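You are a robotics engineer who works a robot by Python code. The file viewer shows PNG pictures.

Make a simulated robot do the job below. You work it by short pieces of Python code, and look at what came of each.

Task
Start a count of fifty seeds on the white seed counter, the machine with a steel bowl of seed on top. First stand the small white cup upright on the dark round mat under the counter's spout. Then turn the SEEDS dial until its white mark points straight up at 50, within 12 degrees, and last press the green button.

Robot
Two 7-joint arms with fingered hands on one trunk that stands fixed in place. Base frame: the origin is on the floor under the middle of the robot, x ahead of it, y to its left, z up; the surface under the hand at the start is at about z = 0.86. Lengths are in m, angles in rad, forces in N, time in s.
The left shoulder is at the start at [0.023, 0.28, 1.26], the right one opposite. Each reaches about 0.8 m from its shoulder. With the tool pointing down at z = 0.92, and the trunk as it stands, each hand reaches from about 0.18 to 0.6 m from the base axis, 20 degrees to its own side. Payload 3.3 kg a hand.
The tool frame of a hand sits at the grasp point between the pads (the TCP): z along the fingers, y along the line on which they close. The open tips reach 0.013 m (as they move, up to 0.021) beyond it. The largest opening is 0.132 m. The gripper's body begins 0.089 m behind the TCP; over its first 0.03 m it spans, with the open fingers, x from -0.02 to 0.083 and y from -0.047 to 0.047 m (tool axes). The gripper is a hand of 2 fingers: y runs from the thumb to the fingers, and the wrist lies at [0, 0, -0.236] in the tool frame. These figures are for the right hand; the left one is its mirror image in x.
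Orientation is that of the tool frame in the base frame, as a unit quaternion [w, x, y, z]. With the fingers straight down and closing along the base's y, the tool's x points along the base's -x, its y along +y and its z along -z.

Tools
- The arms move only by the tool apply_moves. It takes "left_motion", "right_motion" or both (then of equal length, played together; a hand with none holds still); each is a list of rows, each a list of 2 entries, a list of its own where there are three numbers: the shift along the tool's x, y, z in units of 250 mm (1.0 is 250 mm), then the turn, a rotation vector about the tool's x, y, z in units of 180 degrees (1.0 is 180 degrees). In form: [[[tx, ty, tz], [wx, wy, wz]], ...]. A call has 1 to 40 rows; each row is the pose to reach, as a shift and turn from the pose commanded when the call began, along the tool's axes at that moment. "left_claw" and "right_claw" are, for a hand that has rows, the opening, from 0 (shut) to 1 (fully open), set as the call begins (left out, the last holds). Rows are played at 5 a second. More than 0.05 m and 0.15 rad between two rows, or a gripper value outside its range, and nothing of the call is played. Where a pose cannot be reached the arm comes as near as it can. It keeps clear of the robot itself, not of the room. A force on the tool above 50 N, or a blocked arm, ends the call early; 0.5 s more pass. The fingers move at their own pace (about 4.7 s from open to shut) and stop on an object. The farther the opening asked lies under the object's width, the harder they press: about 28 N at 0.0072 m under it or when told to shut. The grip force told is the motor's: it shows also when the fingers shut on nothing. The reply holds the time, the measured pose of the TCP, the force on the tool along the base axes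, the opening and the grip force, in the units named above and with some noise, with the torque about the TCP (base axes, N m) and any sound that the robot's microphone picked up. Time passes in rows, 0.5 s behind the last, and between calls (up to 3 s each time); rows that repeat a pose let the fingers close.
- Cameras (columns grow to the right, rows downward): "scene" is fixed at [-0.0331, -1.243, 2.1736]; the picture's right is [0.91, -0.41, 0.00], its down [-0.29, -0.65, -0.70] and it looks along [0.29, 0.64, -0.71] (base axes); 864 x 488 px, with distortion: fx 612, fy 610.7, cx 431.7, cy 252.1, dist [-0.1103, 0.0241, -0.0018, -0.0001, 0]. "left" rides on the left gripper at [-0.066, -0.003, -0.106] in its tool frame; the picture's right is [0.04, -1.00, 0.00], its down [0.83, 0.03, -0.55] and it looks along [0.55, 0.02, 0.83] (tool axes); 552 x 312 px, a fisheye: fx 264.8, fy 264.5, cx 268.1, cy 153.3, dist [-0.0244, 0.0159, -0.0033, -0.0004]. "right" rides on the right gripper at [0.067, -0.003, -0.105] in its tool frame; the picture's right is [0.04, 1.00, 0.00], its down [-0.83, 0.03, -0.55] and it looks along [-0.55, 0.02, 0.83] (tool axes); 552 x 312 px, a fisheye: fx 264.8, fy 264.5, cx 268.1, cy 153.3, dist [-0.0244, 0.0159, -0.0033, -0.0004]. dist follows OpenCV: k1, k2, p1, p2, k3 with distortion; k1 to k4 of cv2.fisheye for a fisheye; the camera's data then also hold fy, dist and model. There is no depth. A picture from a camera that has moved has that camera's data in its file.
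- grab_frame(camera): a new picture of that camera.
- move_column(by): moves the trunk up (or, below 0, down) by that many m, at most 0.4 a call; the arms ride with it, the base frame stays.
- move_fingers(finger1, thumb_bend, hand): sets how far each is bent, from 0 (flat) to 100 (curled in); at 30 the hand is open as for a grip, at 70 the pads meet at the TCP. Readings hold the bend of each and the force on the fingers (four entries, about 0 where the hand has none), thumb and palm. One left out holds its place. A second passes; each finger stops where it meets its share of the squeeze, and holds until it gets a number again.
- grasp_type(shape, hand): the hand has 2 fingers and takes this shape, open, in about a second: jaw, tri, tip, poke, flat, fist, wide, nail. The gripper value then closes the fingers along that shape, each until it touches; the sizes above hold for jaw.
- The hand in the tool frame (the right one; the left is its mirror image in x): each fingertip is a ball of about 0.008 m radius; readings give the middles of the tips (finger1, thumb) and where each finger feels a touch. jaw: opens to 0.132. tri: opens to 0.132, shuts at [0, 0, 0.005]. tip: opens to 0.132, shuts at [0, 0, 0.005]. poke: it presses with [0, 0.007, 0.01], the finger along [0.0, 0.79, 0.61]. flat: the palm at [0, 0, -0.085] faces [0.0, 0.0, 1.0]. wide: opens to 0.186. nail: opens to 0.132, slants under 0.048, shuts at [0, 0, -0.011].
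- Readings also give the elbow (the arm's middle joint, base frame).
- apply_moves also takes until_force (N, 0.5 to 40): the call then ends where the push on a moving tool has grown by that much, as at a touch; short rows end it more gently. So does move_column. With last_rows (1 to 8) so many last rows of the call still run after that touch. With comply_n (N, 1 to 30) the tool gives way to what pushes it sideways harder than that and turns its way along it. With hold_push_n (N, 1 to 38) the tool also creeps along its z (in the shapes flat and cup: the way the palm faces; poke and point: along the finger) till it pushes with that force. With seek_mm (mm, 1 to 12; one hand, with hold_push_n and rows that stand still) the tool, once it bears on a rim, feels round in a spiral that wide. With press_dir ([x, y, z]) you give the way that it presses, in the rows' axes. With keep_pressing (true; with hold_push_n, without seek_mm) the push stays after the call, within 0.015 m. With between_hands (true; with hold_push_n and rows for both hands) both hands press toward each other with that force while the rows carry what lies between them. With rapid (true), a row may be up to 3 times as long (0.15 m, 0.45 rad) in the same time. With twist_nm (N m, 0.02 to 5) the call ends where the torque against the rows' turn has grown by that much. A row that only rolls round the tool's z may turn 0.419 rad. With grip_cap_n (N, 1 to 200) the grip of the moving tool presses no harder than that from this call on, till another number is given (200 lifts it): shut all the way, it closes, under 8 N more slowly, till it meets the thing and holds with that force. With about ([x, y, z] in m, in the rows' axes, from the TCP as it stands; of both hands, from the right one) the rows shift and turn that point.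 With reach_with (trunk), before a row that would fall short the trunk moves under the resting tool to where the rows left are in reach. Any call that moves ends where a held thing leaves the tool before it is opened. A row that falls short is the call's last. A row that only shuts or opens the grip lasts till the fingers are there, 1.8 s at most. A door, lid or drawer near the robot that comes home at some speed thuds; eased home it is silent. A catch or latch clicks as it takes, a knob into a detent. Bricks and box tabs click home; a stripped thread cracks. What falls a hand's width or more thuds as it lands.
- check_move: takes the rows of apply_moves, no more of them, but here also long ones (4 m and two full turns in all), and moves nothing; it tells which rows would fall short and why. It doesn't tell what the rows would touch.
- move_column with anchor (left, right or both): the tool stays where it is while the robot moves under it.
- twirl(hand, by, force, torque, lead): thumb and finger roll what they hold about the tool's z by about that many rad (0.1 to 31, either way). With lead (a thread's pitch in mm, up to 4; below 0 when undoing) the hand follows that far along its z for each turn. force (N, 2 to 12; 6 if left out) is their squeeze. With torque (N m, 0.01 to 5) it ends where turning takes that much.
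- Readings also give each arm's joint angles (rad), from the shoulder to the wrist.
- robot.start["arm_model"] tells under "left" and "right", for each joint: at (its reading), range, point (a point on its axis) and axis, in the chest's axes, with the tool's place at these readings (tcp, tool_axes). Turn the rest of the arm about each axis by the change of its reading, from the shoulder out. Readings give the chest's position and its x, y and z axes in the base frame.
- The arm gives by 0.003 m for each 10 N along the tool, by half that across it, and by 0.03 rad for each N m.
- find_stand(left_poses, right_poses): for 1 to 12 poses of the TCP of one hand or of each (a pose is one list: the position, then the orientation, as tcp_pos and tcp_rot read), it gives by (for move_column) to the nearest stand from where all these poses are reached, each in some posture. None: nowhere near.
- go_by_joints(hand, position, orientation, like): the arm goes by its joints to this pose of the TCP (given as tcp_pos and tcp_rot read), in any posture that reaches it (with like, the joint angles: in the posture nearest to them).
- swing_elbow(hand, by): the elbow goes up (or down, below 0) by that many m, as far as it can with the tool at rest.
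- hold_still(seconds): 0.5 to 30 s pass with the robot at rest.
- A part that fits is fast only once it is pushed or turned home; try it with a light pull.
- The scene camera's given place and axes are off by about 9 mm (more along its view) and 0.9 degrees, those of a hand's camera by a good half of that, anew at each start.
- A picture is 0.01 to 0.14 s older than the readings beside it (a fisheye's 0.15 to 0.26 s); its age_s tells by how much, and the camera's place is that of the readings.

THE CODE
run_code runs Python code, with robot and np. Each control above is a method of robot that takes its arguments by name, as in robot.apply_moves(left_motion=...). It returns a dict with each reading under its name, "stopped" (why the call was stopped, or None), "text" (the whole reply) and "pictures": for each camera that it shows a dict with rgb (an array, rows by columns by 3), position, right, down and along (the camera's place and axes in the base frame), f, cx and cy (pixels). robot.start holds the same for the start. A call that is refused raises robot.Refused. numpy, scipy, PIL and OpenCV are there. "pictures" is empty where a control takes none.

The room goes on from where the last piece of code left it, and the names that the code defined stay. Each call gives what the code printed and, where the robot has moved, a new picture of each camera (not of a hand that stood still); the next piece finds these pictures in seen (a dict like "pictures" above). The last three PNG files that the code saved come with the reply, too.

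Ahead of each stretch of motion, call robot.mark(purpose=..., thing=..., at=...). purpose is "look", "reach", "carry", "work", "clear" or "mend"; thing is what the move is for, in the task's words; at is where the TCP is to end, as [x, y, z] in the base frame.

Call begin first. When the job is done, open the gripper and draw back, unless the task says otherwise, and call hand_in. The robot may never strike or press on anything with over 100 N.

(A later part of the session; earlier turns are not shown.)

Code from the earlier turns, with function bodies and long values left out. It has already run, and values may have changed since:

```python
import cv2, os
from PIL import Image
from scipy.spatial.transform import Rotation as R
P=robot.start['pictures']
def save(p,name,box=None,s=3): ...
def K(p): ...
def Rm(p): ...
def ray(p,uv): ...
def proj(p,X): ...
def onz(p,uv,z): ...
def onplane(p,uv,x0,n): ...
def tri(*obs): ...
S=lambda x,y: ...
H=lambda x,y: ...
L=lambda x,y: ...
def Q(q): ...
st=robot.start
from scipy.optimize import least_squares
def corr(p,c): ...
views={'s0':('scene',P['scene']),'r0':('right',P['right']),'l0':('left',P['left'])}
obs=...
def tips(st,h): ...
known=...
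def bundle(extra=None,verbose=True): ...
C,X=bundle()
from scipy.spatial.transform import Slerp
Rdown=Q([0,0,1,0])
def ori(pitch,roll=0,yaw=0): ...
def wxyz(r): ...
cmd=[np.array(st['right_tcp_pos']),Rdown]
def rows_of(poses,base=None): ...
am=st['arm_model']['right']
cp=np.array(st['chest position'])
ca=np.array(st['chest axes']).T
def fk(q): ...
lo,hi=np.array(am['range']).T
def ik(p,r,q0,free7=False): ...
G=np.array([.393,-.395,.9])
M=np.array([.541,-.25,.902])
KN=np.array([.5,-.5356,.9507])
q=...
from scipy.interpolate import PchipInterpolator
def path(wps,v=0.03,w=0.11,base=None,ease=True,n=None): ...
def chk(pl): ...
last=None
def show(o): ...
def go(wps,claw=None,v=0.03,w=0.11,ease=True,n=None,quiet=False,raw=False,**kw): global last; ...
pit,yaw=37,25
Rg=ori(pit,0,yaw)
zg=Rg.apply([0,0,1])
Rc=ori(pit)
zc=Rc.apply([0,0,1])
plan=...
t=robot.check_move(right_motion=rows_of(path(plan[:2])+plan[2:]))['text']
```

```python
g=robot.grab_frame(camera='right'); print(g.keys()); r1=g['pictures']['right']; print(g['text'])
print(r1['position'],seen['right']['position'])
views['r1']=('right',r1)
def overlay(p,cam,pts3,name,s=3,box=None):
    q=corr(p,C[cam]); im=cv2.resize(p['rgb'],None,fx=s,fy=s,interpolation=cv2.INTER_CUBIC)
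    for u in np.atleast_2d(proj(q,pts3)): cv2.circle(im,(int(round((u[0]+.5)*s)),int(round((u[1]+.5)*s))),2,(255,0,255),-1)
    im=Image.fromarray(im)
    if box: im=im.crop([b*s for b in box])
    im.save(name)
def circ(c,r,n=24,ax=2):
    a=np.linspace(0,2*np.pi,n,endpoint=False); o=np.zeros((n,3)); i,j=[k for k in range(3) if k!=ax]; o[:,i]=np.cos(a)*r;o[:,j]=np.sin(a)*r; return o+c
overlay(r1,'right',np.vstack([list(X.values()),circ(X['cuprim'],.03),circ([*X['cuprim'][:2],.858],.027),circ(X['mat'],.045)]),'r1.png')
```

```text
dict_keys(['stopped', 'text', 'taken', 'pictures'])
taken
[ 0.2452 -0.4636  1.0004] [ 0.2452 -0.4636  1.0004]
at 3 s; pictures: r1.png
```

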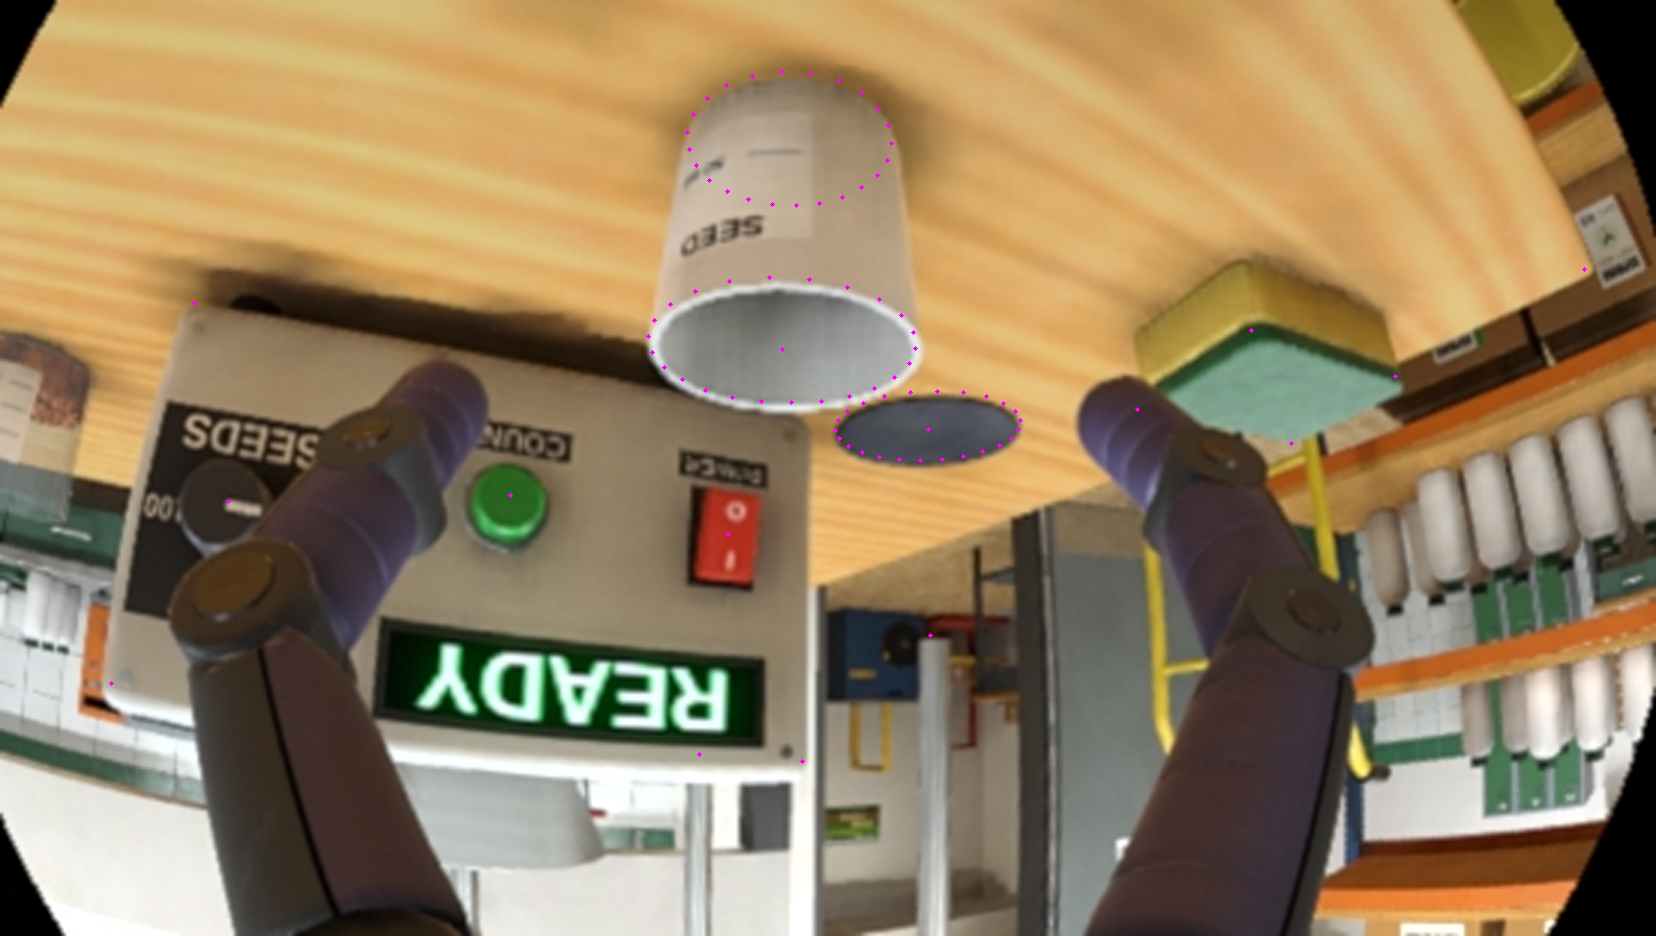

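```python
obs+=[('cuprim','r1',H(785,353),1),('mat','r1',H(929,433),1),('spout','r1',H(934,639),1),('green','r1',H(510,497),.7),('knob','r1',H(224,504),.7),('tablecorner','r1',H(1593,272),1.5),
('scrTL','r1',H(787,751),.6),('scrBL','r1',H(790,436),.6),('scrBR','r1',H(199,326),.7),('scrTR','r1',H(124,677),.8)]
Z=lambda x,y:(120+x/6-.5,150+y/6-.5)
obs+=[('scrTL','r0',Z(1012,470),.6),('scrBL','r0',Z(987,150),.6),('scrBR','r0',Z(222,128),.6),('scrTR','r0',Z(81,418),.6)]
obs=[o for o in obs if not(o[0] in('green','knob') and o[1]=='r0')]+[('green','r0',Z(597,207),.7),('knob','r0',Z(236,214),.7)]
ex=lambda X:[(X['scrTL'][2]-X['scrTR'][2])/.0007,(X['scrBL'][2]-X['scrBR'][2])/.0007]+list((X['scrTL']-X['scrBL'])[:2]/.0007)+list((X['scrTR']-X['scrBR'])[:2]/.0007)
C,X=bundle(ex)
```

```text
{'scene': array([ 0.0068, -0.0033,  0.007 , -0.0112,  0.0182,  0.012 ]), 'right': array([ 0.0013,  0.0034,  0.0041, -0.0026,  0.001 ,  0.0129]), 'left': array([ 0.0019, -0.0011,  0.0063,  0.0002,  0.0002, -0.0028])}
bend [ 0.542  -0.2559  1.1077] [('s0', [0.1, 0.2]), ('r0', [0.2, 0.1])]
botR [ 0.5208 -0.5774  0.8763] [('s0', [0.2, -0.2]), ('r0', [-0.1, -0.5])]
cuprim [ 0.3917 -0.3949  0.9212] [('s0', [-0.0, -0.0]), ('r0', [-0.0, 0.3]), ('l0', [-0.1, 0.2]), ('r1', [-0.0, -0.1])]
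green [ 0.5072 -0.4412  0.931 ] [('s0', [-0.7, 0.2]), ('r1', [0.1, -0.2]), ('r0', [-0.2, 0.5])]
knob [ 0.4976 -0.5359  0.9514] [('s0', [-0.8, 0.5]), ('r1', [-0.3, -0.1]), ('r0', [0.6, 0.6])]
mat [ 0.5367 -0.2518  0.8629] [('s0', [0.9, 0.2]), ('r0', [0.5, -0.1]), ('r1', [0.1, -0.1])]
post [ 0.5961 -0.3396  1.016 ] [('s0', [1.0, 0.0]), ('r0', [0.6, -2.3])]
red [ 0.5093 -0.3612  0.9339] [('s0', [-0.1, 0.1]), ('r0', [0.1, 0.1])]
scrBL [ 0.5187 -0.3332  0.8859] [('r1', [0.3, -0.0]), ('r0', [-0.3, -0.2])]
scrBR [ 0.5183 -0.5695  0.8857] [('r1', [0.2, 0.3]), ('r0', [-0.3, -0.3])]
scrTL [ 0.5185 -0.3331  1.0099] [('r1', [-0.3, -0.0]), ('r0', [0.2, 0.2])]
scrTR [ 0.5182 -0.5695  1.0101] [('r1', [0.7, -0.4]), ('r0', [-0.5, 0.1])]
spB [ 0.3564 -0.2532  0.8909] [('l0', [0.2, -0.3]), ('r0', [0.2, -0.2])]
spC [ 0.3414 -0.1608  0.8882] [('l0', [0.4, -0.7]), ('r0', [0.4, -0.1]), ('s0', [-0.3, 0.2])]
spD [ 0.4023 -0.1499  0.8934] [('l0', [-0.0, 0.1]), ('r0', [-0.0, 0.0])]
spongeA [ 0.4171 -0.2414  0.8929] [('s0', [0.5, -0.0]), ('r0', [0.3, -0.3]), ('l0', [0.1, 0.5])]
spout [ 0.5385 -0.2519  0.9612] [('s0', [-0.6, -0.2]), ('r0', [-0.1, -0.3]), ('r1', [-0.3, 0.1])]
tablecorner [ 0.2508 -0.108   0.8608] [('s0', [-0.4, 0.2]), ('r0', [1.0, 0.2]), ('l0', [0.5, 0.3]), ('r1', [-1.3, -0.1])]
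topL [ 0.5222 -0.3238  1.0154] [('s0', [-0.4, -0.2]), ('r0', [-0.3, 0.4])]
topR [ 0.5218 -0.5775  1.0154] [('s0', [0.3, -0.4]), ('r0', [-0.1, -0.7])]
known [[0.3, -0.0], [0.9, -1.0], [0.4, 0.4], [0.9, -0.2], [-0.2, 1.6], [-0.3, 0.4], [-0.1, 0.9], [-0.5, -0.4], [-1.1, -0.9]]
at 3 s; pictures: none, as the robot has not moved
```

```python
G=np.array([.3918,-.395,.901])
cmd[0]=np.array(last['right_tcp_pos'])
robot.mark(purpose='reach',thing='small white cup',at=(G-.004*zg).tolist())
o=go([(G-.004*zg,Rg)],v=0.018,quiet=True)
if not o['stopped'] and np.linalg.norm(np.array(o['right_tcp_pos'])-cmd[0])<0.005:
    o=go([tuple(cmd)]*9,claw=0.0,raw=True,grip_cap_n=9)
```

```text
err [ 0.0019 -0.001  -0.0006] [-0.0354  0.1965  0.1009]
stopped None
clock: 8.8
right_tcp_pos: [0.3912, -0.3969, 0.9037]
right_tcp_rot: [0.308, -0.206, 0.926, 0.069]
right_contact_force: [0.5, 0.3, -0.2]
right_mean force: [-0.06, 0.04, -0.13]
right_torque: [-0.01, -0.03, 0.01]
right_width: 0.0512
right_grasp_force: 8.4
right_shape: jaw
right_bend: [56.0, 53.0]
right_finger forces: [8.2, 0.0, 0.1, 0.0, 8.3, 0.0]
right_fingertips: [[0.0004, 0.0306, 0.0047], [-0.0001, -0.0374, 0.0041]]
right_touch: [[-0.0009, 0.0252, 0.0046], [0.0015, -0.0315, 0.0043]]
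right_joint angles: [0.18, 1.44, -0.552, 2.054, -0.618, -0.264, -0.138]
right_elbow: [0.0554, -0.567, 1.2109]
right joints allow a turn about the tool's z of: [3.142, -2.793]
trunk travel left (down, up): [-0.541, 0.22]
chest position: [0.0057, -0.0029, 1.2579]
err [ 0.0016 -0.0009 -0.0005] [-0.0354  0.1965  0.1009]
at 9 s; pictures: scene, right
```

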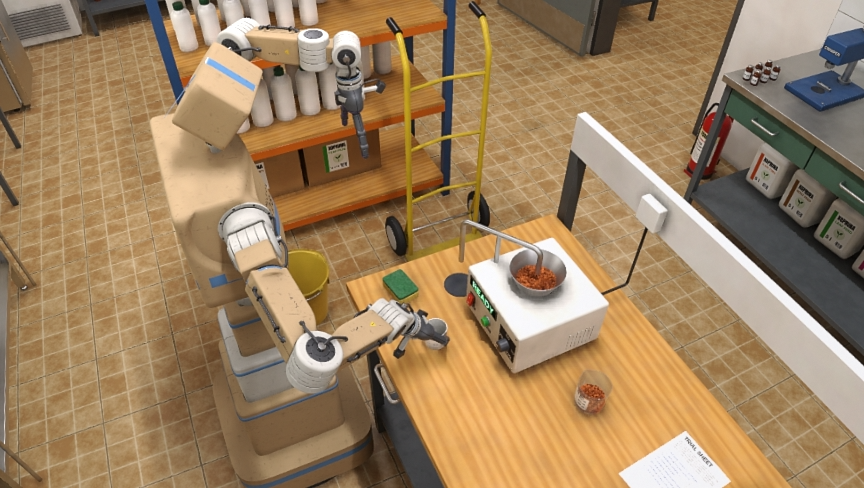

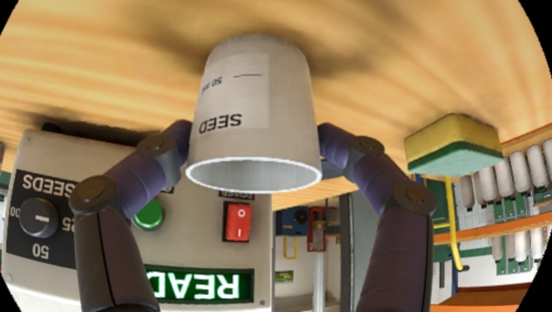

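```python
cmd[0]=np.array(last['right_tcp_pos']); Rn=Q(last['right_tcp_rot'])
r2=seen['right']; views['r2']=('right',r2); q2=corr(r2,C['right'])
for u in[(88,192),(420,195),(155,148),(368,146),(70,200),(138,146)]:
    print(u,Rn.inv().apply(onplane(q2,u,cmd[0]+Rn.apply([.009,0,0]),Rn.apply([1,0,0]))-cmd[0]))
rim=np.array([onz(q2,u,.9212) for u in[(186,173),(322,174),(254,158),(254,192)]]);print(rim)
cupc=cmd[0]+Rn.apply([0,-.0033,.0045]);print(cupc)
overlay(r2,'right',np.vstack([list(X.values()),circ([*cupc[:2],.9212],.03),circ([*cupc[:2],.86],.027)]),'r2.png')
Mt=np.array([.5377,-.252,cupc[2]+.002]); off=Rc.apply([0,-.0033,.0045])
carry=[(cmd[0]+[.004,.006,.025],Rg),(np.array([.432,-.31,.94]),ori(pit,0,14)),(Mt-off+[-.055,-.004,.02],ori(pit,0,3)),(Mt-off+[0,0,.012],Rc)]
chk(path(carry,v=.02)+[(Mt-off,Rc)]+plan[6:])
```

```text
(88, 192) [ 0.009  -0.0575 -0.0501]
(420, 195) [ 0.009   0.0543 -0.0476]
(155, 148) [ 0.009  -0.041  -0.0222]
(368, 146) [ 0.009   0.0442 -0.0172]
(70, 200) [ 0.009  -0.063  -0.0549]
(138, 146) [ 0.009  -0.0493 -0.021 ]
[[ 0.4016 -0.4274  0.9212]
 [ 0.3738 -0.376   0.9212]
 [ 0.3679 -0.4096  0.9212]
 [ 0.4234 -0.3852  0.9212]]
[ 0.395  -0.3987  0.9001]
right hand would fall short: row 23 (row 23: joint 3, 7 at its end (1 is at the shoulder); short by 0.079 m and 0.0 rad; another posture of the arm reaches the last pose; with reach_with the robot looks for a place from which the rows are in reach)
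at 9 s; pictures: scene, r2.png
```

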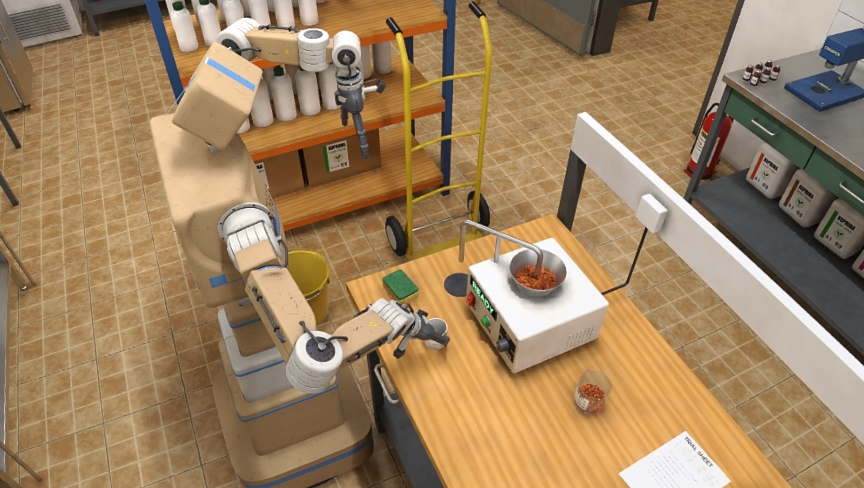

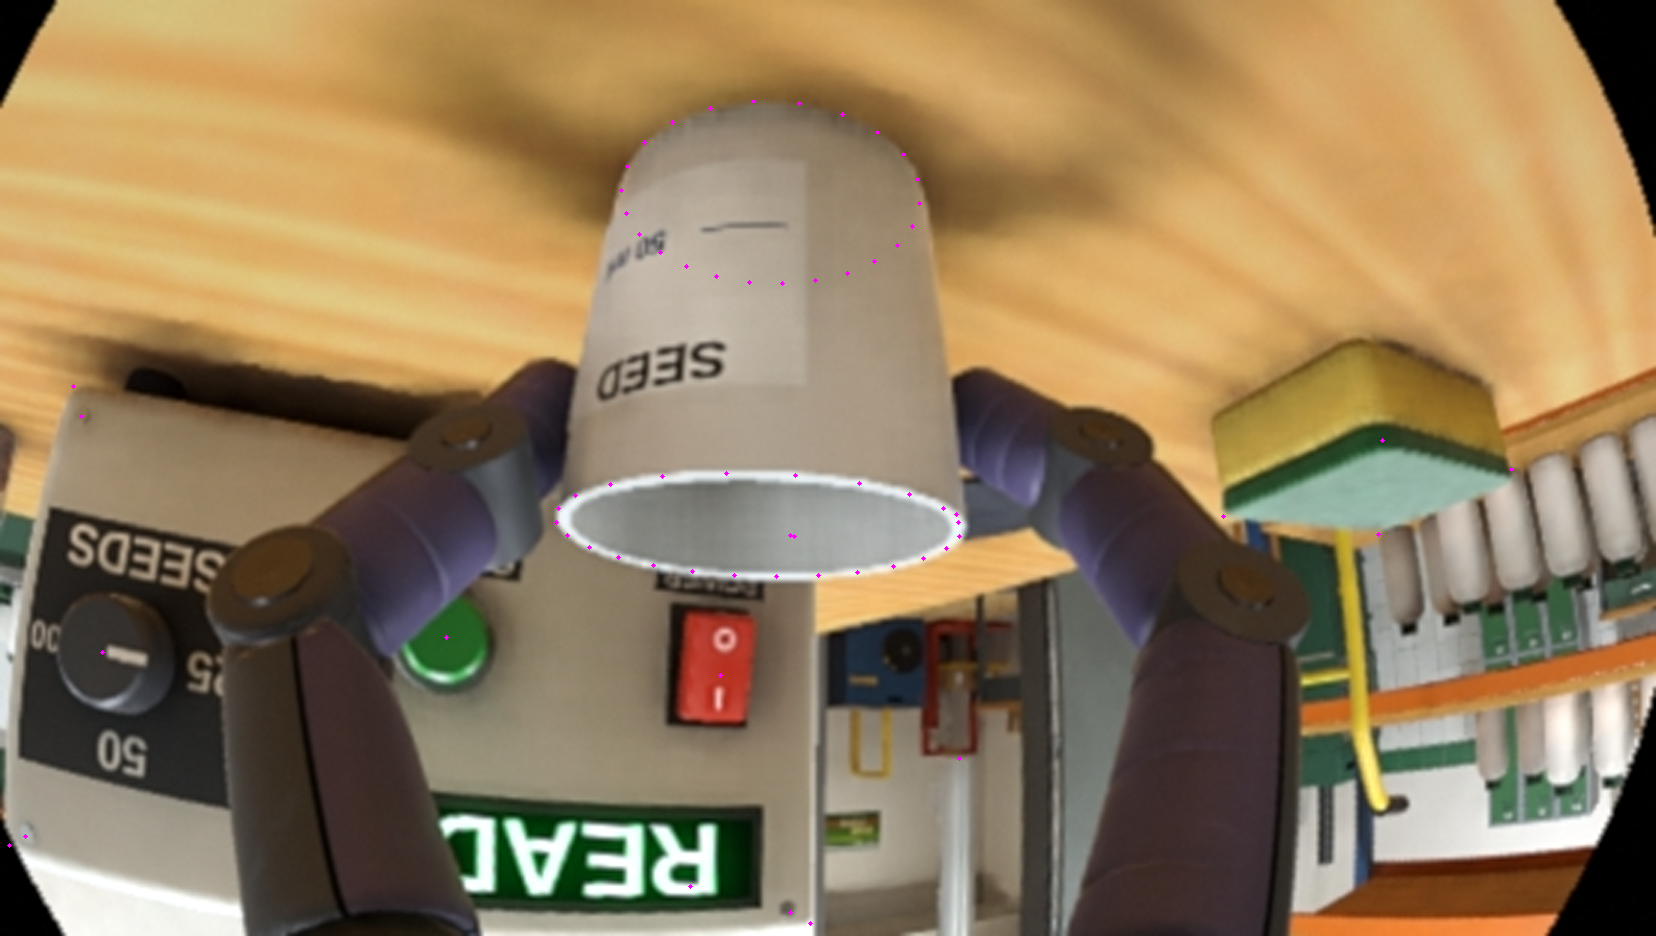

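```python
Rc=ori(pit,0,-5); zc=Rc.apply([0,0,1]); Mt=np.array([.5377,-.2512,cupc[2]+.002]); off=Rc.apply([0,-.0033,.0045])
carry=[(cmd[0]+[.004,.006,.025],Rg),(np.array([.430,-.305,.942]),ori(pit,0,14)),(Mt-off+[-.052,0,.02],ori(pit,0,2)),(Mt-off+[0,0,.008],Rc)]
t=robot.check_move(right_motion=rows_of(path(carry,v=.02)+[(Mt-off,Rc),(Mt-off-.07*zc,Rc)]))['text'];print(t)
if 'every row' in t:
    robot.mark(purpose='carry',thing='small white cup',at=(Mt-off).tolist())
    o=go(carry,v=.02)
```

```text
every row is in reach
right fingertips at the last pose, as now bent (base frame): [[0.499, -0.213, 0.958], [0.492, -0.281, 0.959]]
stopped None
clock: 12.5
right_tcp_pos: [0.5351, -0.247, 0.914]
right_tcp_rot: [0.316, 0.039, 0.948, -0.015]
right_contact_force: [0.7, 0.3, -0.7]
right_torque: [0.01, 0.02, -0.01]
right_width: 0.051
right_grasp_force: 9.4
right_shape: jaw
right_bend: [56.0, 53.0]
right_finger forces: [8.4, 0.1, 0.0, 0.1, 8.4, 0.1]
right_fingertips: [[0.0004, 0.0306, 0.0047], [-0.0001, -0.0374, 0.0041]]
right_touch: [[-0.0014, 0.0244, 0.0051], [0.0018, -0.031, 0.0041]]
right_joint angles: [1.138, 0.59, -1.241, 1.639, -1.208, -0.901, 0.803]
right_elbow: [0.256, -0.4209, 1.157]
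right joints allow a turn about the tool's z of: [5.411, -4.363]
trunk travel left (down, up): [-0.541, 0.22]
chest position: [0.0059, -0.0022, 1.2592]
err [-0.0002  0.0007  0.0003] [-0.2061  0.1391  0.2158]
at 12 s; pictures: scene, right
```

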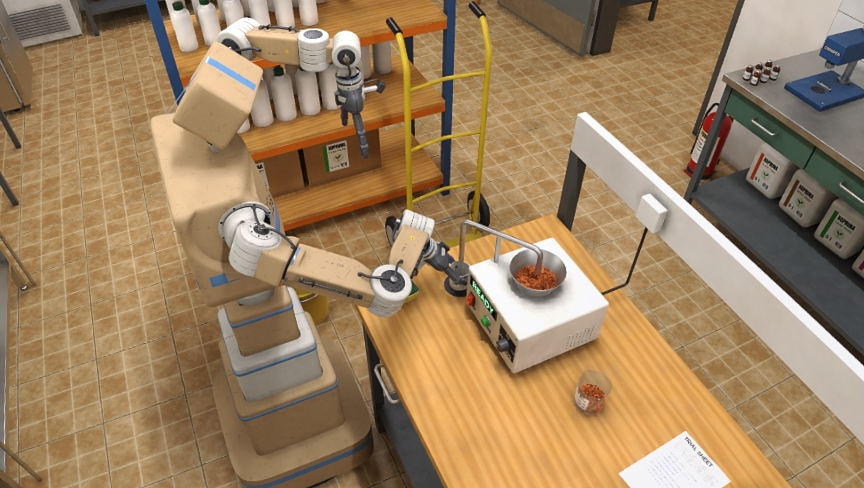

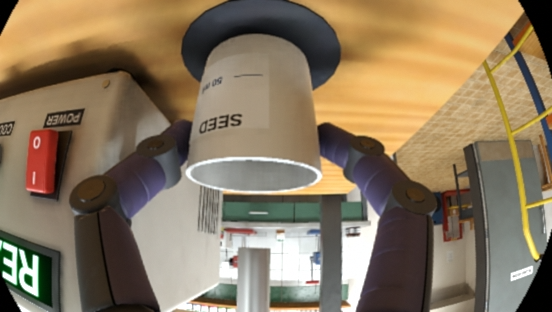

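```python
r3=robot.grab_frame(camera='right')['pictures']['right']; views['r3']=('right',r3); q3=corr(r3,C['right'])
overlay(r3,'right',np.vstack([list(X.values()),circ(X['mat'],.045)]),'r3.png')
e=np.array([onz(q3,u,.8625) for u in[(181.5,48),(341,52),(200,15),(320,17),(196,79),(314,89)]])
s=least_squares(lambda c:np.linalg.norm(e[:,:2]-c[:2],axis=1)-c[2],[.54,-.25,.045]);print(s.x,s.fun)
print(tri((q3,(254,254)),(corr(r1,C['right']),H(934,639)),(corr(P['right'],C['right']),H(1005,640))))
```

```text
[ 0.5387 -0.251   0.0449] [-0.0002  0.0002  0.0003 -0.0002  0.0001 -0.    ]
(array([ 0.538 , -0.2517,  0.9626]), [0.0017, 0.0014, 0.0005])
at 12 s; pictures: r3.png
```

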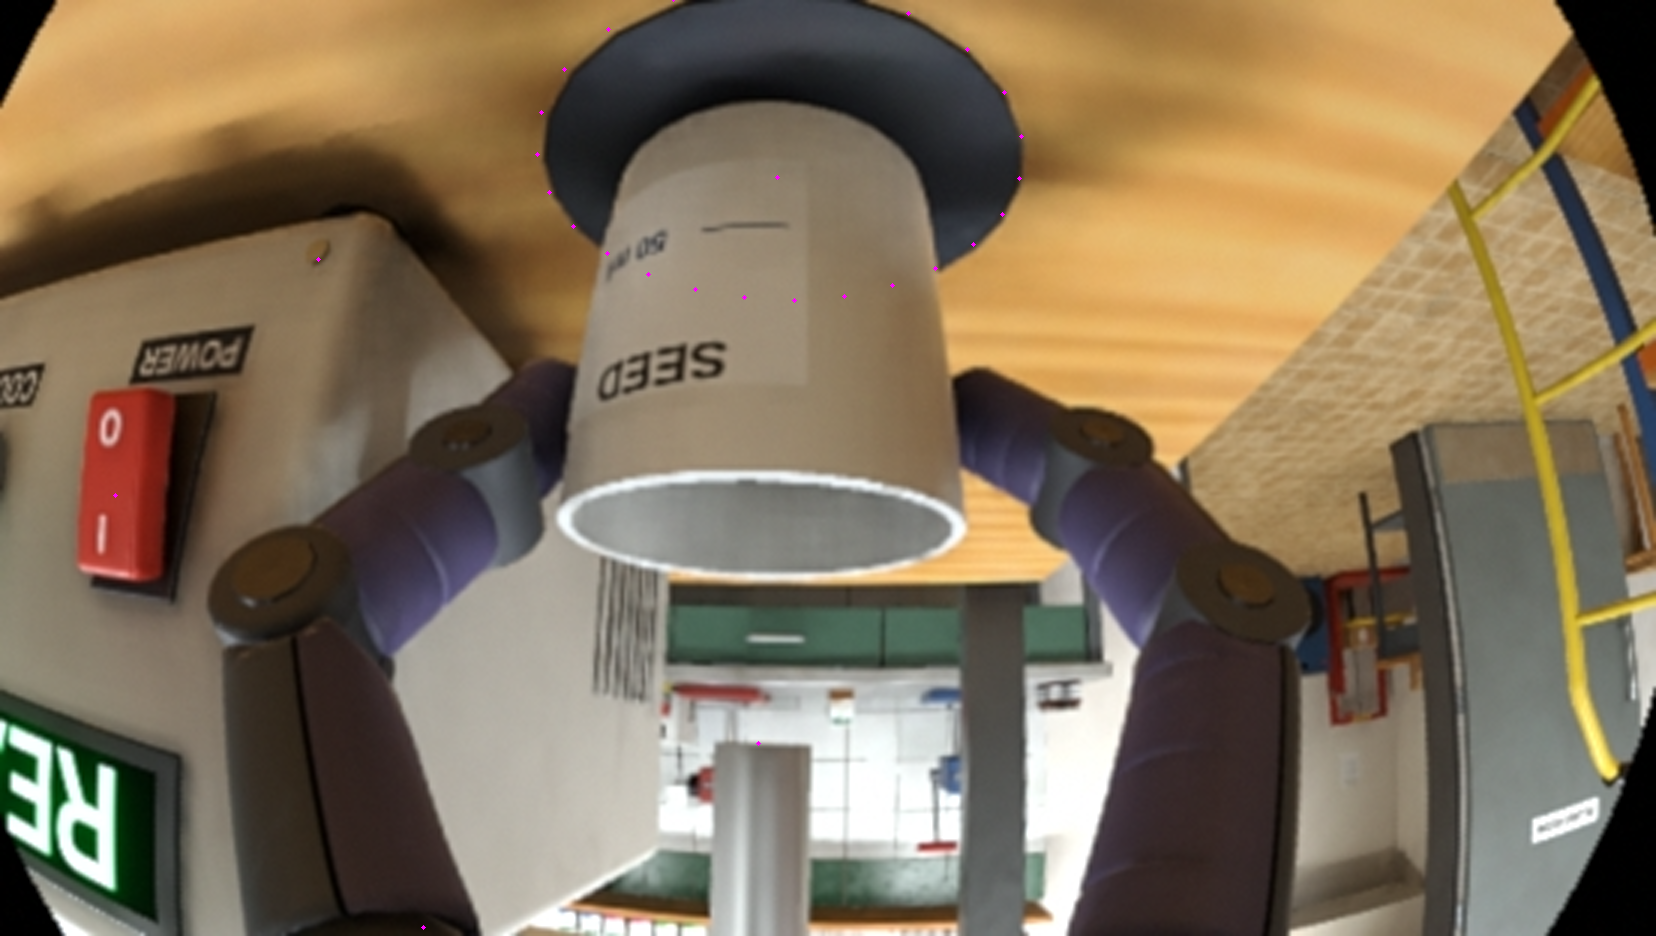

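```python
o=go([(cmd[0]+[.0008,-.0005,-.0105],Rc)],n=5,ease=False,until_force=2.5)
```

```text
stopped None
clock: 13.8
right_tcp_pos: [0.536, -0.2468, 0.9034]
right_tcp_rot: [0.317, 0.039, 0.947, -0.016]
right_contact_force: [0.4, -0.1, 2.5]
right_torque: [0.03, 0.02, 0.02]
right_width: 0.051
right_grasp_force: 8.8
right_shape: jaw
right_bend: [56.0, 53.0]
right_finger forces: [8.6, 0.1, 0.1, 0.0, 8.3, 0.0]
right_fingertips: [[0.0004, 0.0306, 0.0047], [-0.0001, -0.0374, 0.0041]]
right_touch: [[-0.0008, 0.0253, 0.0052], [0.0007, -0.0309, 0.0027]]
right_joint angles: [1.119, 0.593, -1.257, 1.623, -1.147, -0.908, 0.759]
right_elbow: [0.2535, -0.42, 1.1499]
right joints allow a turn about the tool's z of: [5.411, -4.363]
trunk travel left (down, up): [-0.541, 0.22]
chest position: [0.0058, -0.0022, 1.2592]
err [-0.0001  0.0014  0.0002] [-0.3212 -0.001   0.1764]
at 14 s; pictures: scene, right
```

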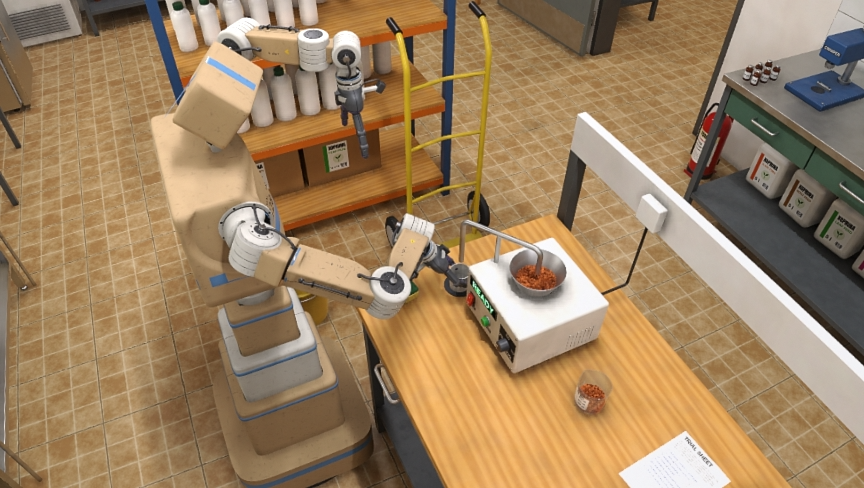

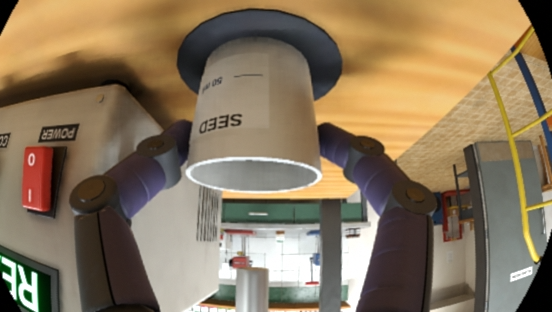

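```python
obs+=[('knob','r2',H(104,652),.7),('scrBR','r2',H(85,414),.7),('scrTR','r2',H(28,832),.8),('scrTL','r2',H(787,908),.6),('scrBL','r3',H(318,252),1)]
C,X=bundle(ex,False);print(C['right'],{k:X[k] for k in['knob','green','scrBR','scrTR','scrTL','scrBL']})
q2=corr(r2,C['right']);q1=corr(r1,C['right'])
for u in[(57,650),(152,658),(108,594),(101,708),(108,652),(146,660)]: print(u,onplane(q2,H(*u),X['knob'],[1,0,0]))
for u in[(476,497),(544,499),(511,464),(509,530)]: print(u,onplane(q1,H(*u),X['green'],[1,0,0]))
KN=X['knob'].copy()
back=cmd[0]-.07*zc+[-.012,0,0]
for r0_ in (45,60,75,90):
  for pk in(90,):
    pl=path([(back,Rc),(np.array([.44,-.30,.985]),ori(42,8,0)),(np.array([.43,-.44,.975]),ori(65,r0_*.55,0)),(KN-[.045,0,0],ori(pk,r0_))],w=.12)
    print(r0_,len(pl));chk(pl+[(KN,ori(pk,r0_)),(KN,ori(pk,r0_+45)),(KN,ori(pk,r0_+98)),(KN-[.03,0,0],ori(pk,r0_+90)),(X['green']-[.04,0,0],ori(pk,r0_+90)),(X['green'],ori(pk,r0_+90))])
```

```text
[ 0.0023  0.0038  0.0039 -0.0016  0.0006  0.0113] {'knob': array([ 0.4977, -0.535 ,  0.9519]), 'green': array([ 0.5072, -0.4403,  0.9311]), 'scrBR': array([ 0.5195, -0.5688,  0.8852]), 'scrTR': array([ 0.5194, -0.5687,  1.0099]), 'scrTL': array([ 0.5186, -0.3322,  1.0096]), 'scrBL': array([ 0.5185, -0.3324,  0.8854])}
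(57, 650) [ 0.4977 -0.5499  0.9544]
(152, 658) [ 0.4977 -0.52    0.9506]
(108, 594) [ 0.4977 -0.536   0.937 ]
(101, 708) [ 0.4977 -0.534   0.9663]
(108, 652) [ 0.4977 -0.5336  0.9517]
(146, 660) [ 0.4977 -0.5217  0.9514]
(476, 497) [ 0.5072 -0.4519  0.9332]
(544, 499) [ 0.5072 -0.4287  0.9302]
(511, 464) [ 0.5072 -0.4416  0.9199]
(509, 530) [ 0.5072 -0.4394  0.9425]
45 18
every row is in reach
60 19
every row is in reach
75 21
every row is in reach
90 23
every row is in reach
at 14 s; pictures: scene
```

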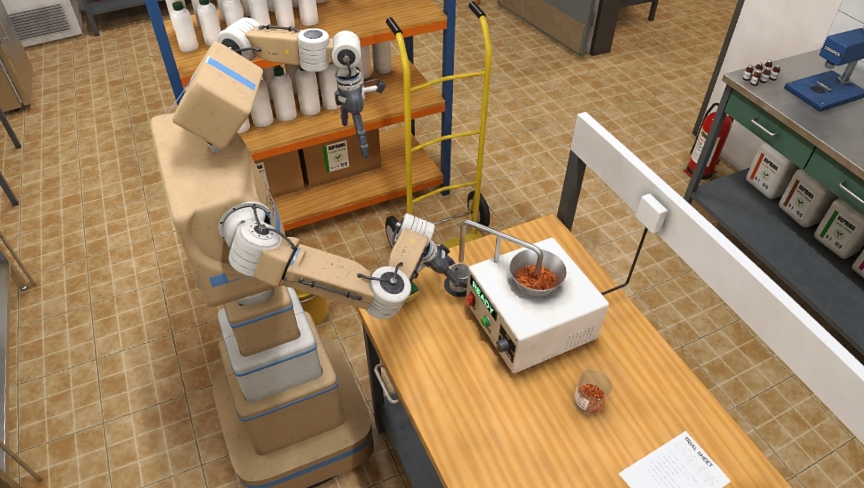

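```python
r0_=70
wp=[(np.array([.44,-.30,.985]),ori(42,8,0)),(np.array([.43,-.44,.98]),ori(65,r0_*.55,0)),(KN-[.04,0,0],ori(90,r0_))]
pl=path(wp,w=.12,base=(back,Rc))
print('lowest camera corner',min((p+r.apply([.09,y,z]))[2] for p,r in pl for y in(-.02,.02) for z in(-.085,-.125)))
robot.mark(purpose='clear',thing='small white cup',at=back.tolist())
o=go([tuple(cmd)]*6+path([(back,Rc)],v=.02),claw=0.58,raw=True)
if not o['stopped'] and o['right_width']>0.07:
    robot.mark(purpose='reach',thing='SEEDS dial',at=(KN+[.003,0,0]).tolist())
    o=go(wp,claw=0.38,w=.12)
```

```text
lowest camera corner 0.902295468635677
stopped None
clock: 17.3
right_tcp_pos: [0.483, -0.2448, 0.9583]
right_tcp_rot: [0.317, 0.043, 0.947, -0.012]
right_contact_force: [-0.2, 0.1, -0.7]
right_torque: [0.03, -0.02, 0.0]
right_width: 0.0767
right_grasp_force: 0.1
right_shape: jaw
right_bend: [47.0, 47.0]
right_finger forces: [0.0, 0.1, 0.1, 0.0, 0.0, 0.1]
right_fingertips: [[-0.0003, 0.0466, 0.0054], [-0.0002, -0.0466, 0.0049]]
right_joint angles: [1.429, 0.625, -1.524, 1.976, -1.468, -0.773, 1.389]
right_elbow: [0.2751, -0.428, 1.2219]
right joints allow a turn about the tool's z of: [1.571, -4.538]
trunk travel left (down, up): [-0.541, 0.22]
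chest position: [0.0057, -0.0021, 1.259]
err [ 0.0009 -0.0003 -0.0008] [ 0.2586 -0.0263 -0.1127]
stopped None
clock: 20.9
right_tcp_pos: [0.4571, -0.5335, 0.9523]
right_tcp_rot: [0.578, 0.405, 0.58, 0.408]
right_contact_force: [0.1, -0.4, 0.3]
right_torque: [-0.01, 0.0, -0.02]
right_width: 0.0492
right_grasp_force: 0.0
right_shape: jaw
right_bend: [55.0, 55.0]
right_finger forces: [0.1, 0.0, 0.0, 0.0, 0.0, 0.0]
right_fingertips: [[0.0002, 0.0332, 0.0048], [0.0002, -0.0339, 0.0055]]
right_joint angles: [0.51, 1.204, -1.74, 1.36, 1.244, -0.099, 1.101]
right_elbow: [0.0783, -0.543, 1.1439]
right joints allow a turn about the tool's z of: [1.92, -4.189]
trunk travel left (down, up): [-0.541, 0.22]
chest position: [0.0056, -0.0028, 1.2589]
err [-0.0006  0.0015  0.0004] [ 0.1433 -0.0067  0.2919]
at 21 s; pictures: scene, right
```

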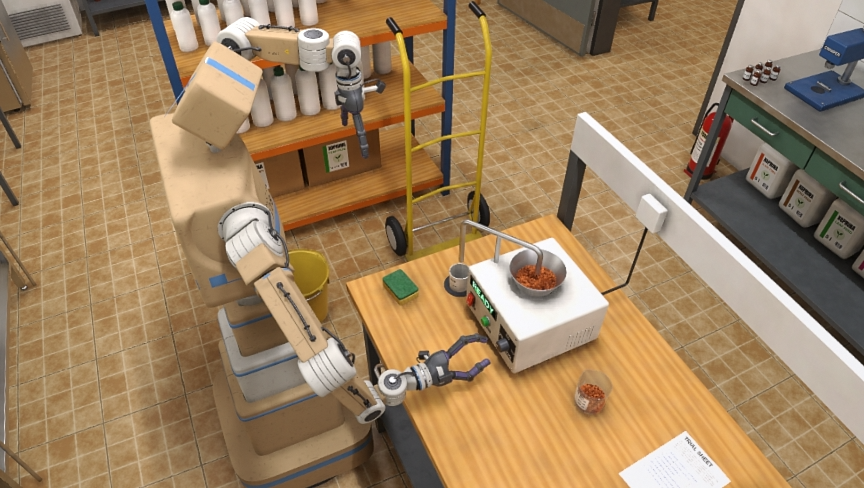

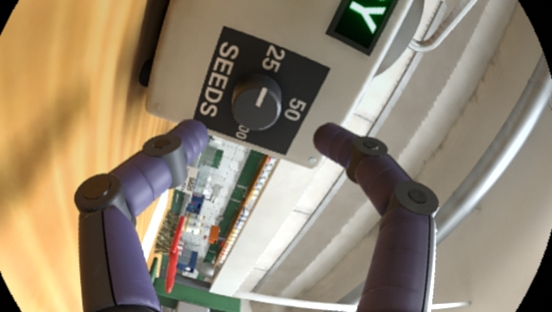

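```python
r4=robot.grab_frame(camera='right')['pictures']['right']; views['r4']=('right',r4)
overlay(r4,'right',np.vstack([X['knob'],X['scrTR'],X['scrBR'],circ(X['knob'],.015,ax=0)]),'r4.png',6,(130,0,390,180))
def rect(p,x,name,c=None,hw=.045,n=720):
    c=X['knob'] if c is None else c; q=corr(p,C['right']); a=np.linspace(hw,-hw,n); Y,Zz=np.meshgrid(c[1]+a,c[2]+a)
    u=proj(q,np.c_[np.full(n*n,x),Y.ravel(),Zz.ravel()]).reshape(n,n,2).astype(np.float32)
    im=cv2.remap(p['rgb'],u[...,0],u[...,1],cv2.INTER_CUBIC); im2=im.copy()
    im2[n//2,::6]=(255,0,255); im2[::6,n//2]=(255,0,255); Image.fromarray(im2).save(name); return im
im=rect(r4,X['knob'][0],'k4.png')
```

```text
at 21 s; pictures: r4.png, k4.png
```

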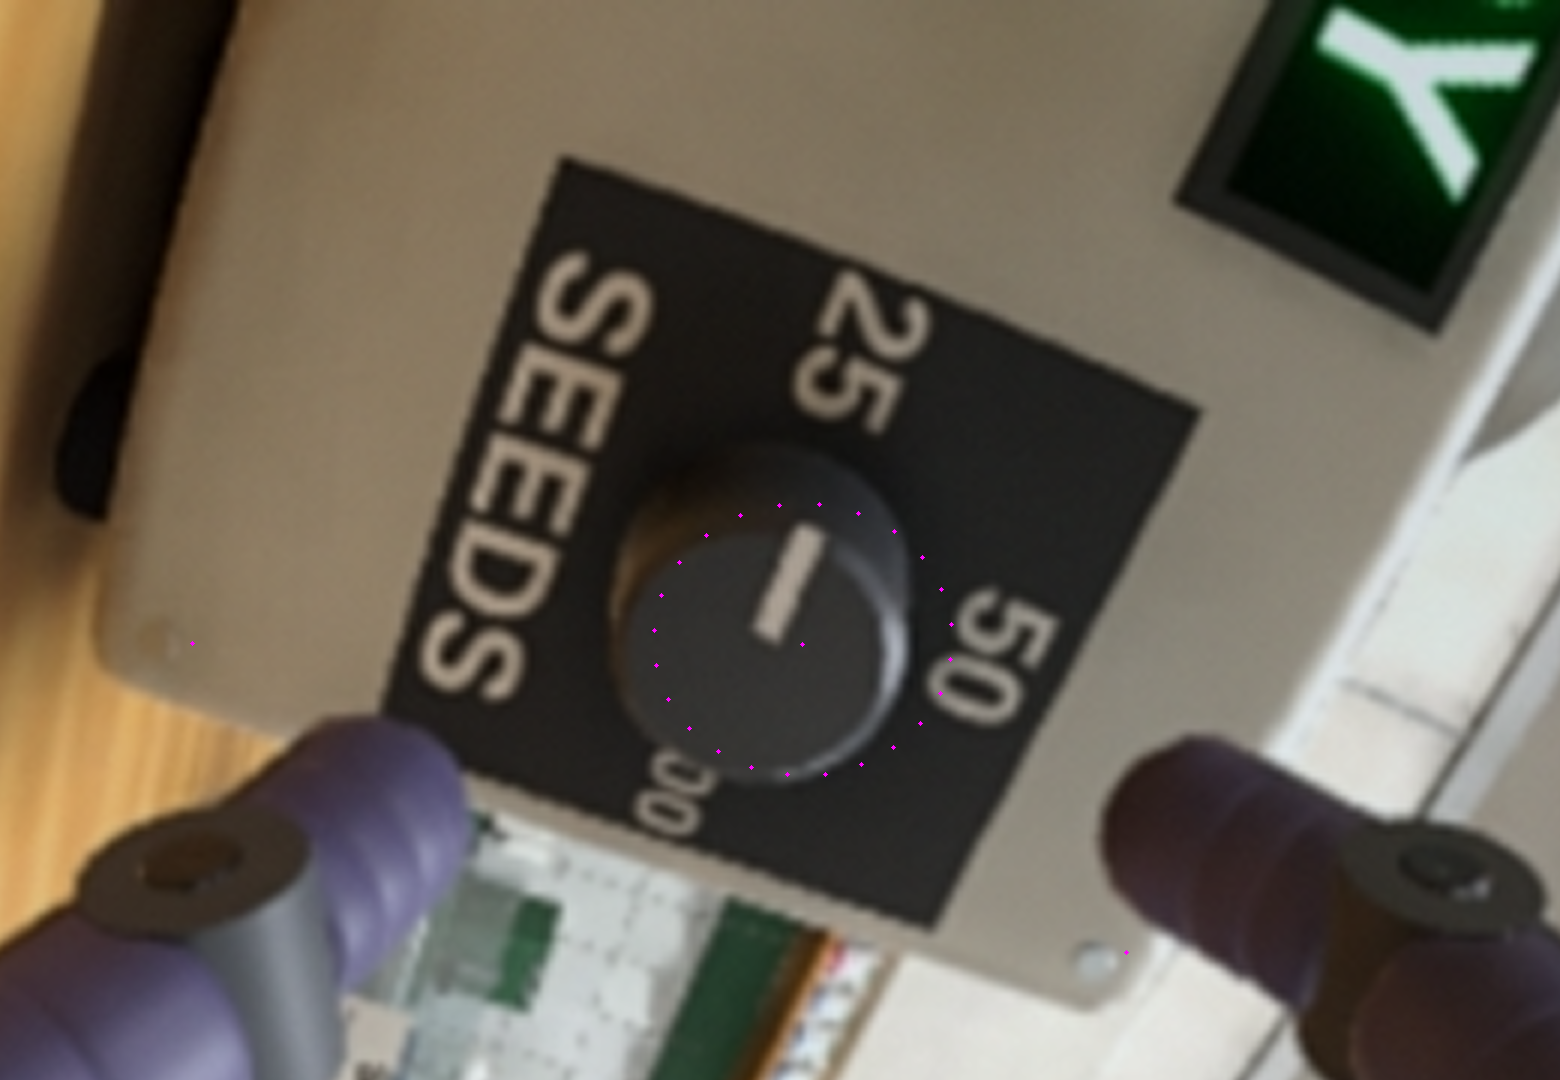

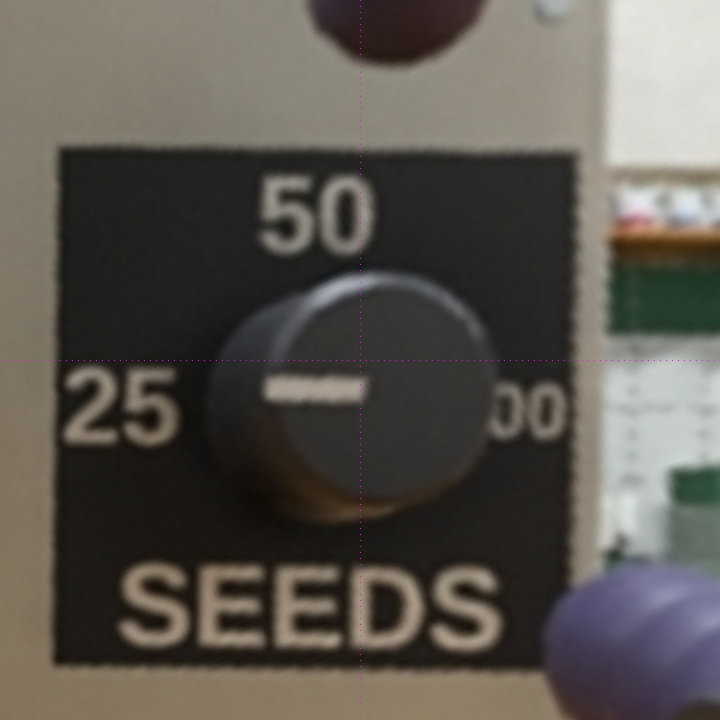

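```python
F=lambda x,y:(130+x/6-.5,y/6-.5)
obs+=[('knob','r4',F(760,652),.5),('scrTR','r4',F(1095,962),.6),('scrBR','r4',F(160,640),.7),
('labTL','r4',F(1203,409),.6),('labBL','r4',F(561,154),.6),('labTR','r4',F(934,932),.6),('dispTR','r4',F(1438,337),.6),('dispBR','r4',F(1172,202),.6),
('labTL','r0',Z(351,380),.7),('labBL','r0',Z(411,198),.7),('labTR','r0',Z(101,360),.7),('dispTR','r0',Z(405,443),.7),('dispBR','r0',Z(432,351),.7),
('labTR','r2',H(18,757),.7),('labTR','r1',H(125,610),.7),('dispTR','r1',H(373,716),.7),('dispBR','r1',H(381,618),.7)]
t4=tips(last,'right'); known+=[(t4[0],'r4',F(1190,825),2),(t4[1],'r4',F(385,802),2)]
C,X=bundle(ex)
q4=corr(r4,C['right']); print(onplane(q4,F(760,652),X['knob'],[1,0,0]))
```

```text
{'scene': array([ 0.0096, -0.0022,  0.0087, -0.0104,  0.0156,  0.0144]), 'right': array([ 0.0045,  0.0021,  0.0037, -0.0019, -0.0011,  0.0155]), 'left': array([ 0.0019, -0.0013,  0.006 , -0.0024, -0.0029, -0.0047])}
bend [ 0.5419 -0.2537  1.1063] [('s0', [0.0, 0.0]), ('r0', [0.0, 0.0])]
botR [ 0.5194 -0.5758  0.8748] [('s0', [0.1, -0.2]), ('r0', [-0.1, -0.4])]
cuprim [ 0.3905 -0.3925  0.9195] [('s0', [-0.2, -0.0]), ('r0', [0.0, 0.2]), ('l0', [-0.5, 0.2]), ('r1', [-0.2, 0.0])]
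dispBR [ 0.5188 -0.4785  0.9736] [('r4', [0.1, -0.1]), ('r0', [-0.4, 0.2]), ('r1', [0.1, -0.3])]
dispTR [ 0.517  -0.4786  1.0068] [('r4', [0.1, -0.3]), ('r0', [-0.6, -0.0]), ('r1', [-0.3, 0.1])]
green [ 0.5064 -0.4393  0.9291] [('s0', [-0.7, 0.3]), ('r1', [0.1, -0.1]), ('r0', [-0.2, 0.5])]
knob [ 0.497  -0.5346  0.9494] [('s0', [-0.6, 0.7]), ('r1', [-0.2, -0.0]), ('r0', [0.6, 0.7]), ('r2', [-0.2, -0.5]), ('r4', [0.2, -0.0])]
labBL [ 0.5182 -0.4971  0.9128] [('r4', [-0.0, 0.1]), ('r0', [0.2, -0.0])]
labTL [ 0.5178 -0.498   0.9863] [('r4', [0.0, -0.2]), ('r0', [-0.7, -0.0])]
labTR [ 0.5191 -0.5723  0.9862] [('r4', [0.4, 0.1]), ('r0', [-1.0, 0.3]), ('r2', [0.1, -0.2]), ('r1', [0.4, -0.6])]
mat [ 0.5353 -0.2498  0.8619] [('s0', [0.8, 0.1]), ('r0', [0.5, -0.3]), ('r1', [0.0, 0.3])]
post [ 0.5956 -0.3378  1.0144] [('s0', [1.0, -0.1]), ('r0', [0.5, -2.4])]
red [ 0.5086 -0.3591  0.9321] [('s0', [-0.0, 0.1]), ('r0', [0.1, 0.1])]
scrBL [ 0.5184 -0.3309  0.883 ] [('r1', [0.1, -0.7]), ('r0', [-0.3, -0.4]), ('r3', [0.4, 0.7])]
scrBR [ 0.5191 -0.5681  0.8826] [('r1', [0.9, 0.4]), ('r0', [0.2, 0.1]), ('r2', [-0.1, 0.3]), ('r4', [-0.4, 1.8])]
scrTL [ 0.5184 -0.331   1.0078] [('r1', [-0.6, -0.7]), ('r0', [0.1, 0.1]), ('r2', [0.5, 0.4])]
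scrTR [ 0.5189 -0.5687  1.0077] [('r1', [1.0, -1.1]), ('r0', [-0.3, 0.4]), ('r2', [-0.5, -0.2]), ('r4', [0.6, -0.2])]
spB [ 0.3551 -0.2509  0.8909] [('l0', [0.1, -0.1]), ('r0', [0.1, -0.1])]
spC [ 0.3404 -0.1588  0.8882] [('l0', [0.3, -0.6]), ('r0', [0.2, -0.1]), ('s0', [-0.4, 0.1])]
spD [ 0.4012 -0.148   0.8935] [('l0', [-0.1, 0.2]), ('r0', [-0.1, 0.1])]
spongeA [ 0.416  -0.2393  0.8923] [('s0', [0.4, -0.1]), ('r0', [0.1, -0.2]), ('l0', [-0.1, 0.5])]
spout [ 0.5376 -0.2499  0.9599] [('s0', [-0.7, -0.3]), ('r0', [-0.1, -0.5]), ('r1', [-0.3, 0.1])]
tablecorner [ 0.2498 -0.1057  0.86  ] [('s0', [-0.4, 0.2]), ('r0', [0.6, -0.0]), ('l0', [0.2, 0.2]), ('r1', [-1.5, -0.2])]
topL [ 0.5218 -0.3217  1.0138] [('s0', [-0.4, -0.3]), ('r0', [-0.4, 0.4])]
topR [ 0.5209 -0.5762  1.0139] [('s0', [0.3, -0.3]), ('r0', [-0.1, -0.7])]
known [[0.6, 0.1], [1.2, -0.9], [0.4, 0.6], [-4.0, 2.2], [-4.1, 4.9], [0.6, -0.1], [0.3, 0.9], [0.2, -0.4], [-0.4, -0.7], [0.4, 1.5], [-1.4, 2.4]]
[ 0.497  -0.5346  0.9493]
at 21 s; pictures: none, as the robot has not moved
```

```python
cmd[0]=np.array(last['right_tcp_pos']); KN=X['knob'].copy(); KG=np.array([.5025,KN[1],KN[2]])
robot.mark(purpose='reach',thing='SEEDS dial',at=KG.tolist())
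o=go([(KG,ori(90,r0_))],v=.014,quiet=True)
print(o['right_contact_force'])
if not o['stopped'] and np.linalg.norm(o['right_contact_force'])<3:
    o=go([tuple(cmd)]*5,claw=0.0,raw=True,grip_cap_n=15)
```

```text
err [-0.0016  0.001   0.0001] [0.1235 0.1062 0.2723]
[0.6, 0.1, 0.5]
stopped None
clock: 24.7
right_tcp_pos: [0.5011, -0.5339, 0.949]
right_tcp_rot: [0.577, 0.407, 0.58, 0.407]
right_contact_force: [1.4, -0.8, -0.5]
right_mean force: [0.42, -0.27, 0.1]
right_torque: [0.07, 0.05, 0.01]
right_width: 0.0253
right_grasp_force: 14.9
right_shape: jaw
right_bend: [63.0, 63.0]
right_finger forces: [12.7, 0.0, 0.0, 0.0, 15.4, 0.0]
right_fingertips: [[0.0005, 0.0203, 0.0051], [-0.0005, -0.0196, 0.0051]]
right_touch: [[0.0003, 0.0152, 0.0056], [-0.0013, -0.0154, 0.0053]]
right_joint angles: [0.581, 1.126, -1.681, 1.23, 1.107, -0.086, 1.154]
right_elbow: [0.103, -0.5323, 1.1309]
right joints allow a turn about the tool's z of: [1.92, -4.363]
trunk travel left (down, up): [-0.541, 0.22]
chest position: [0.0068, -0.0048, 1.2596]
err [-0.0014  0.0007 -0.0004] [0.2561 0.1991 0.1394]
at 25 s; pictures: scene, right
```

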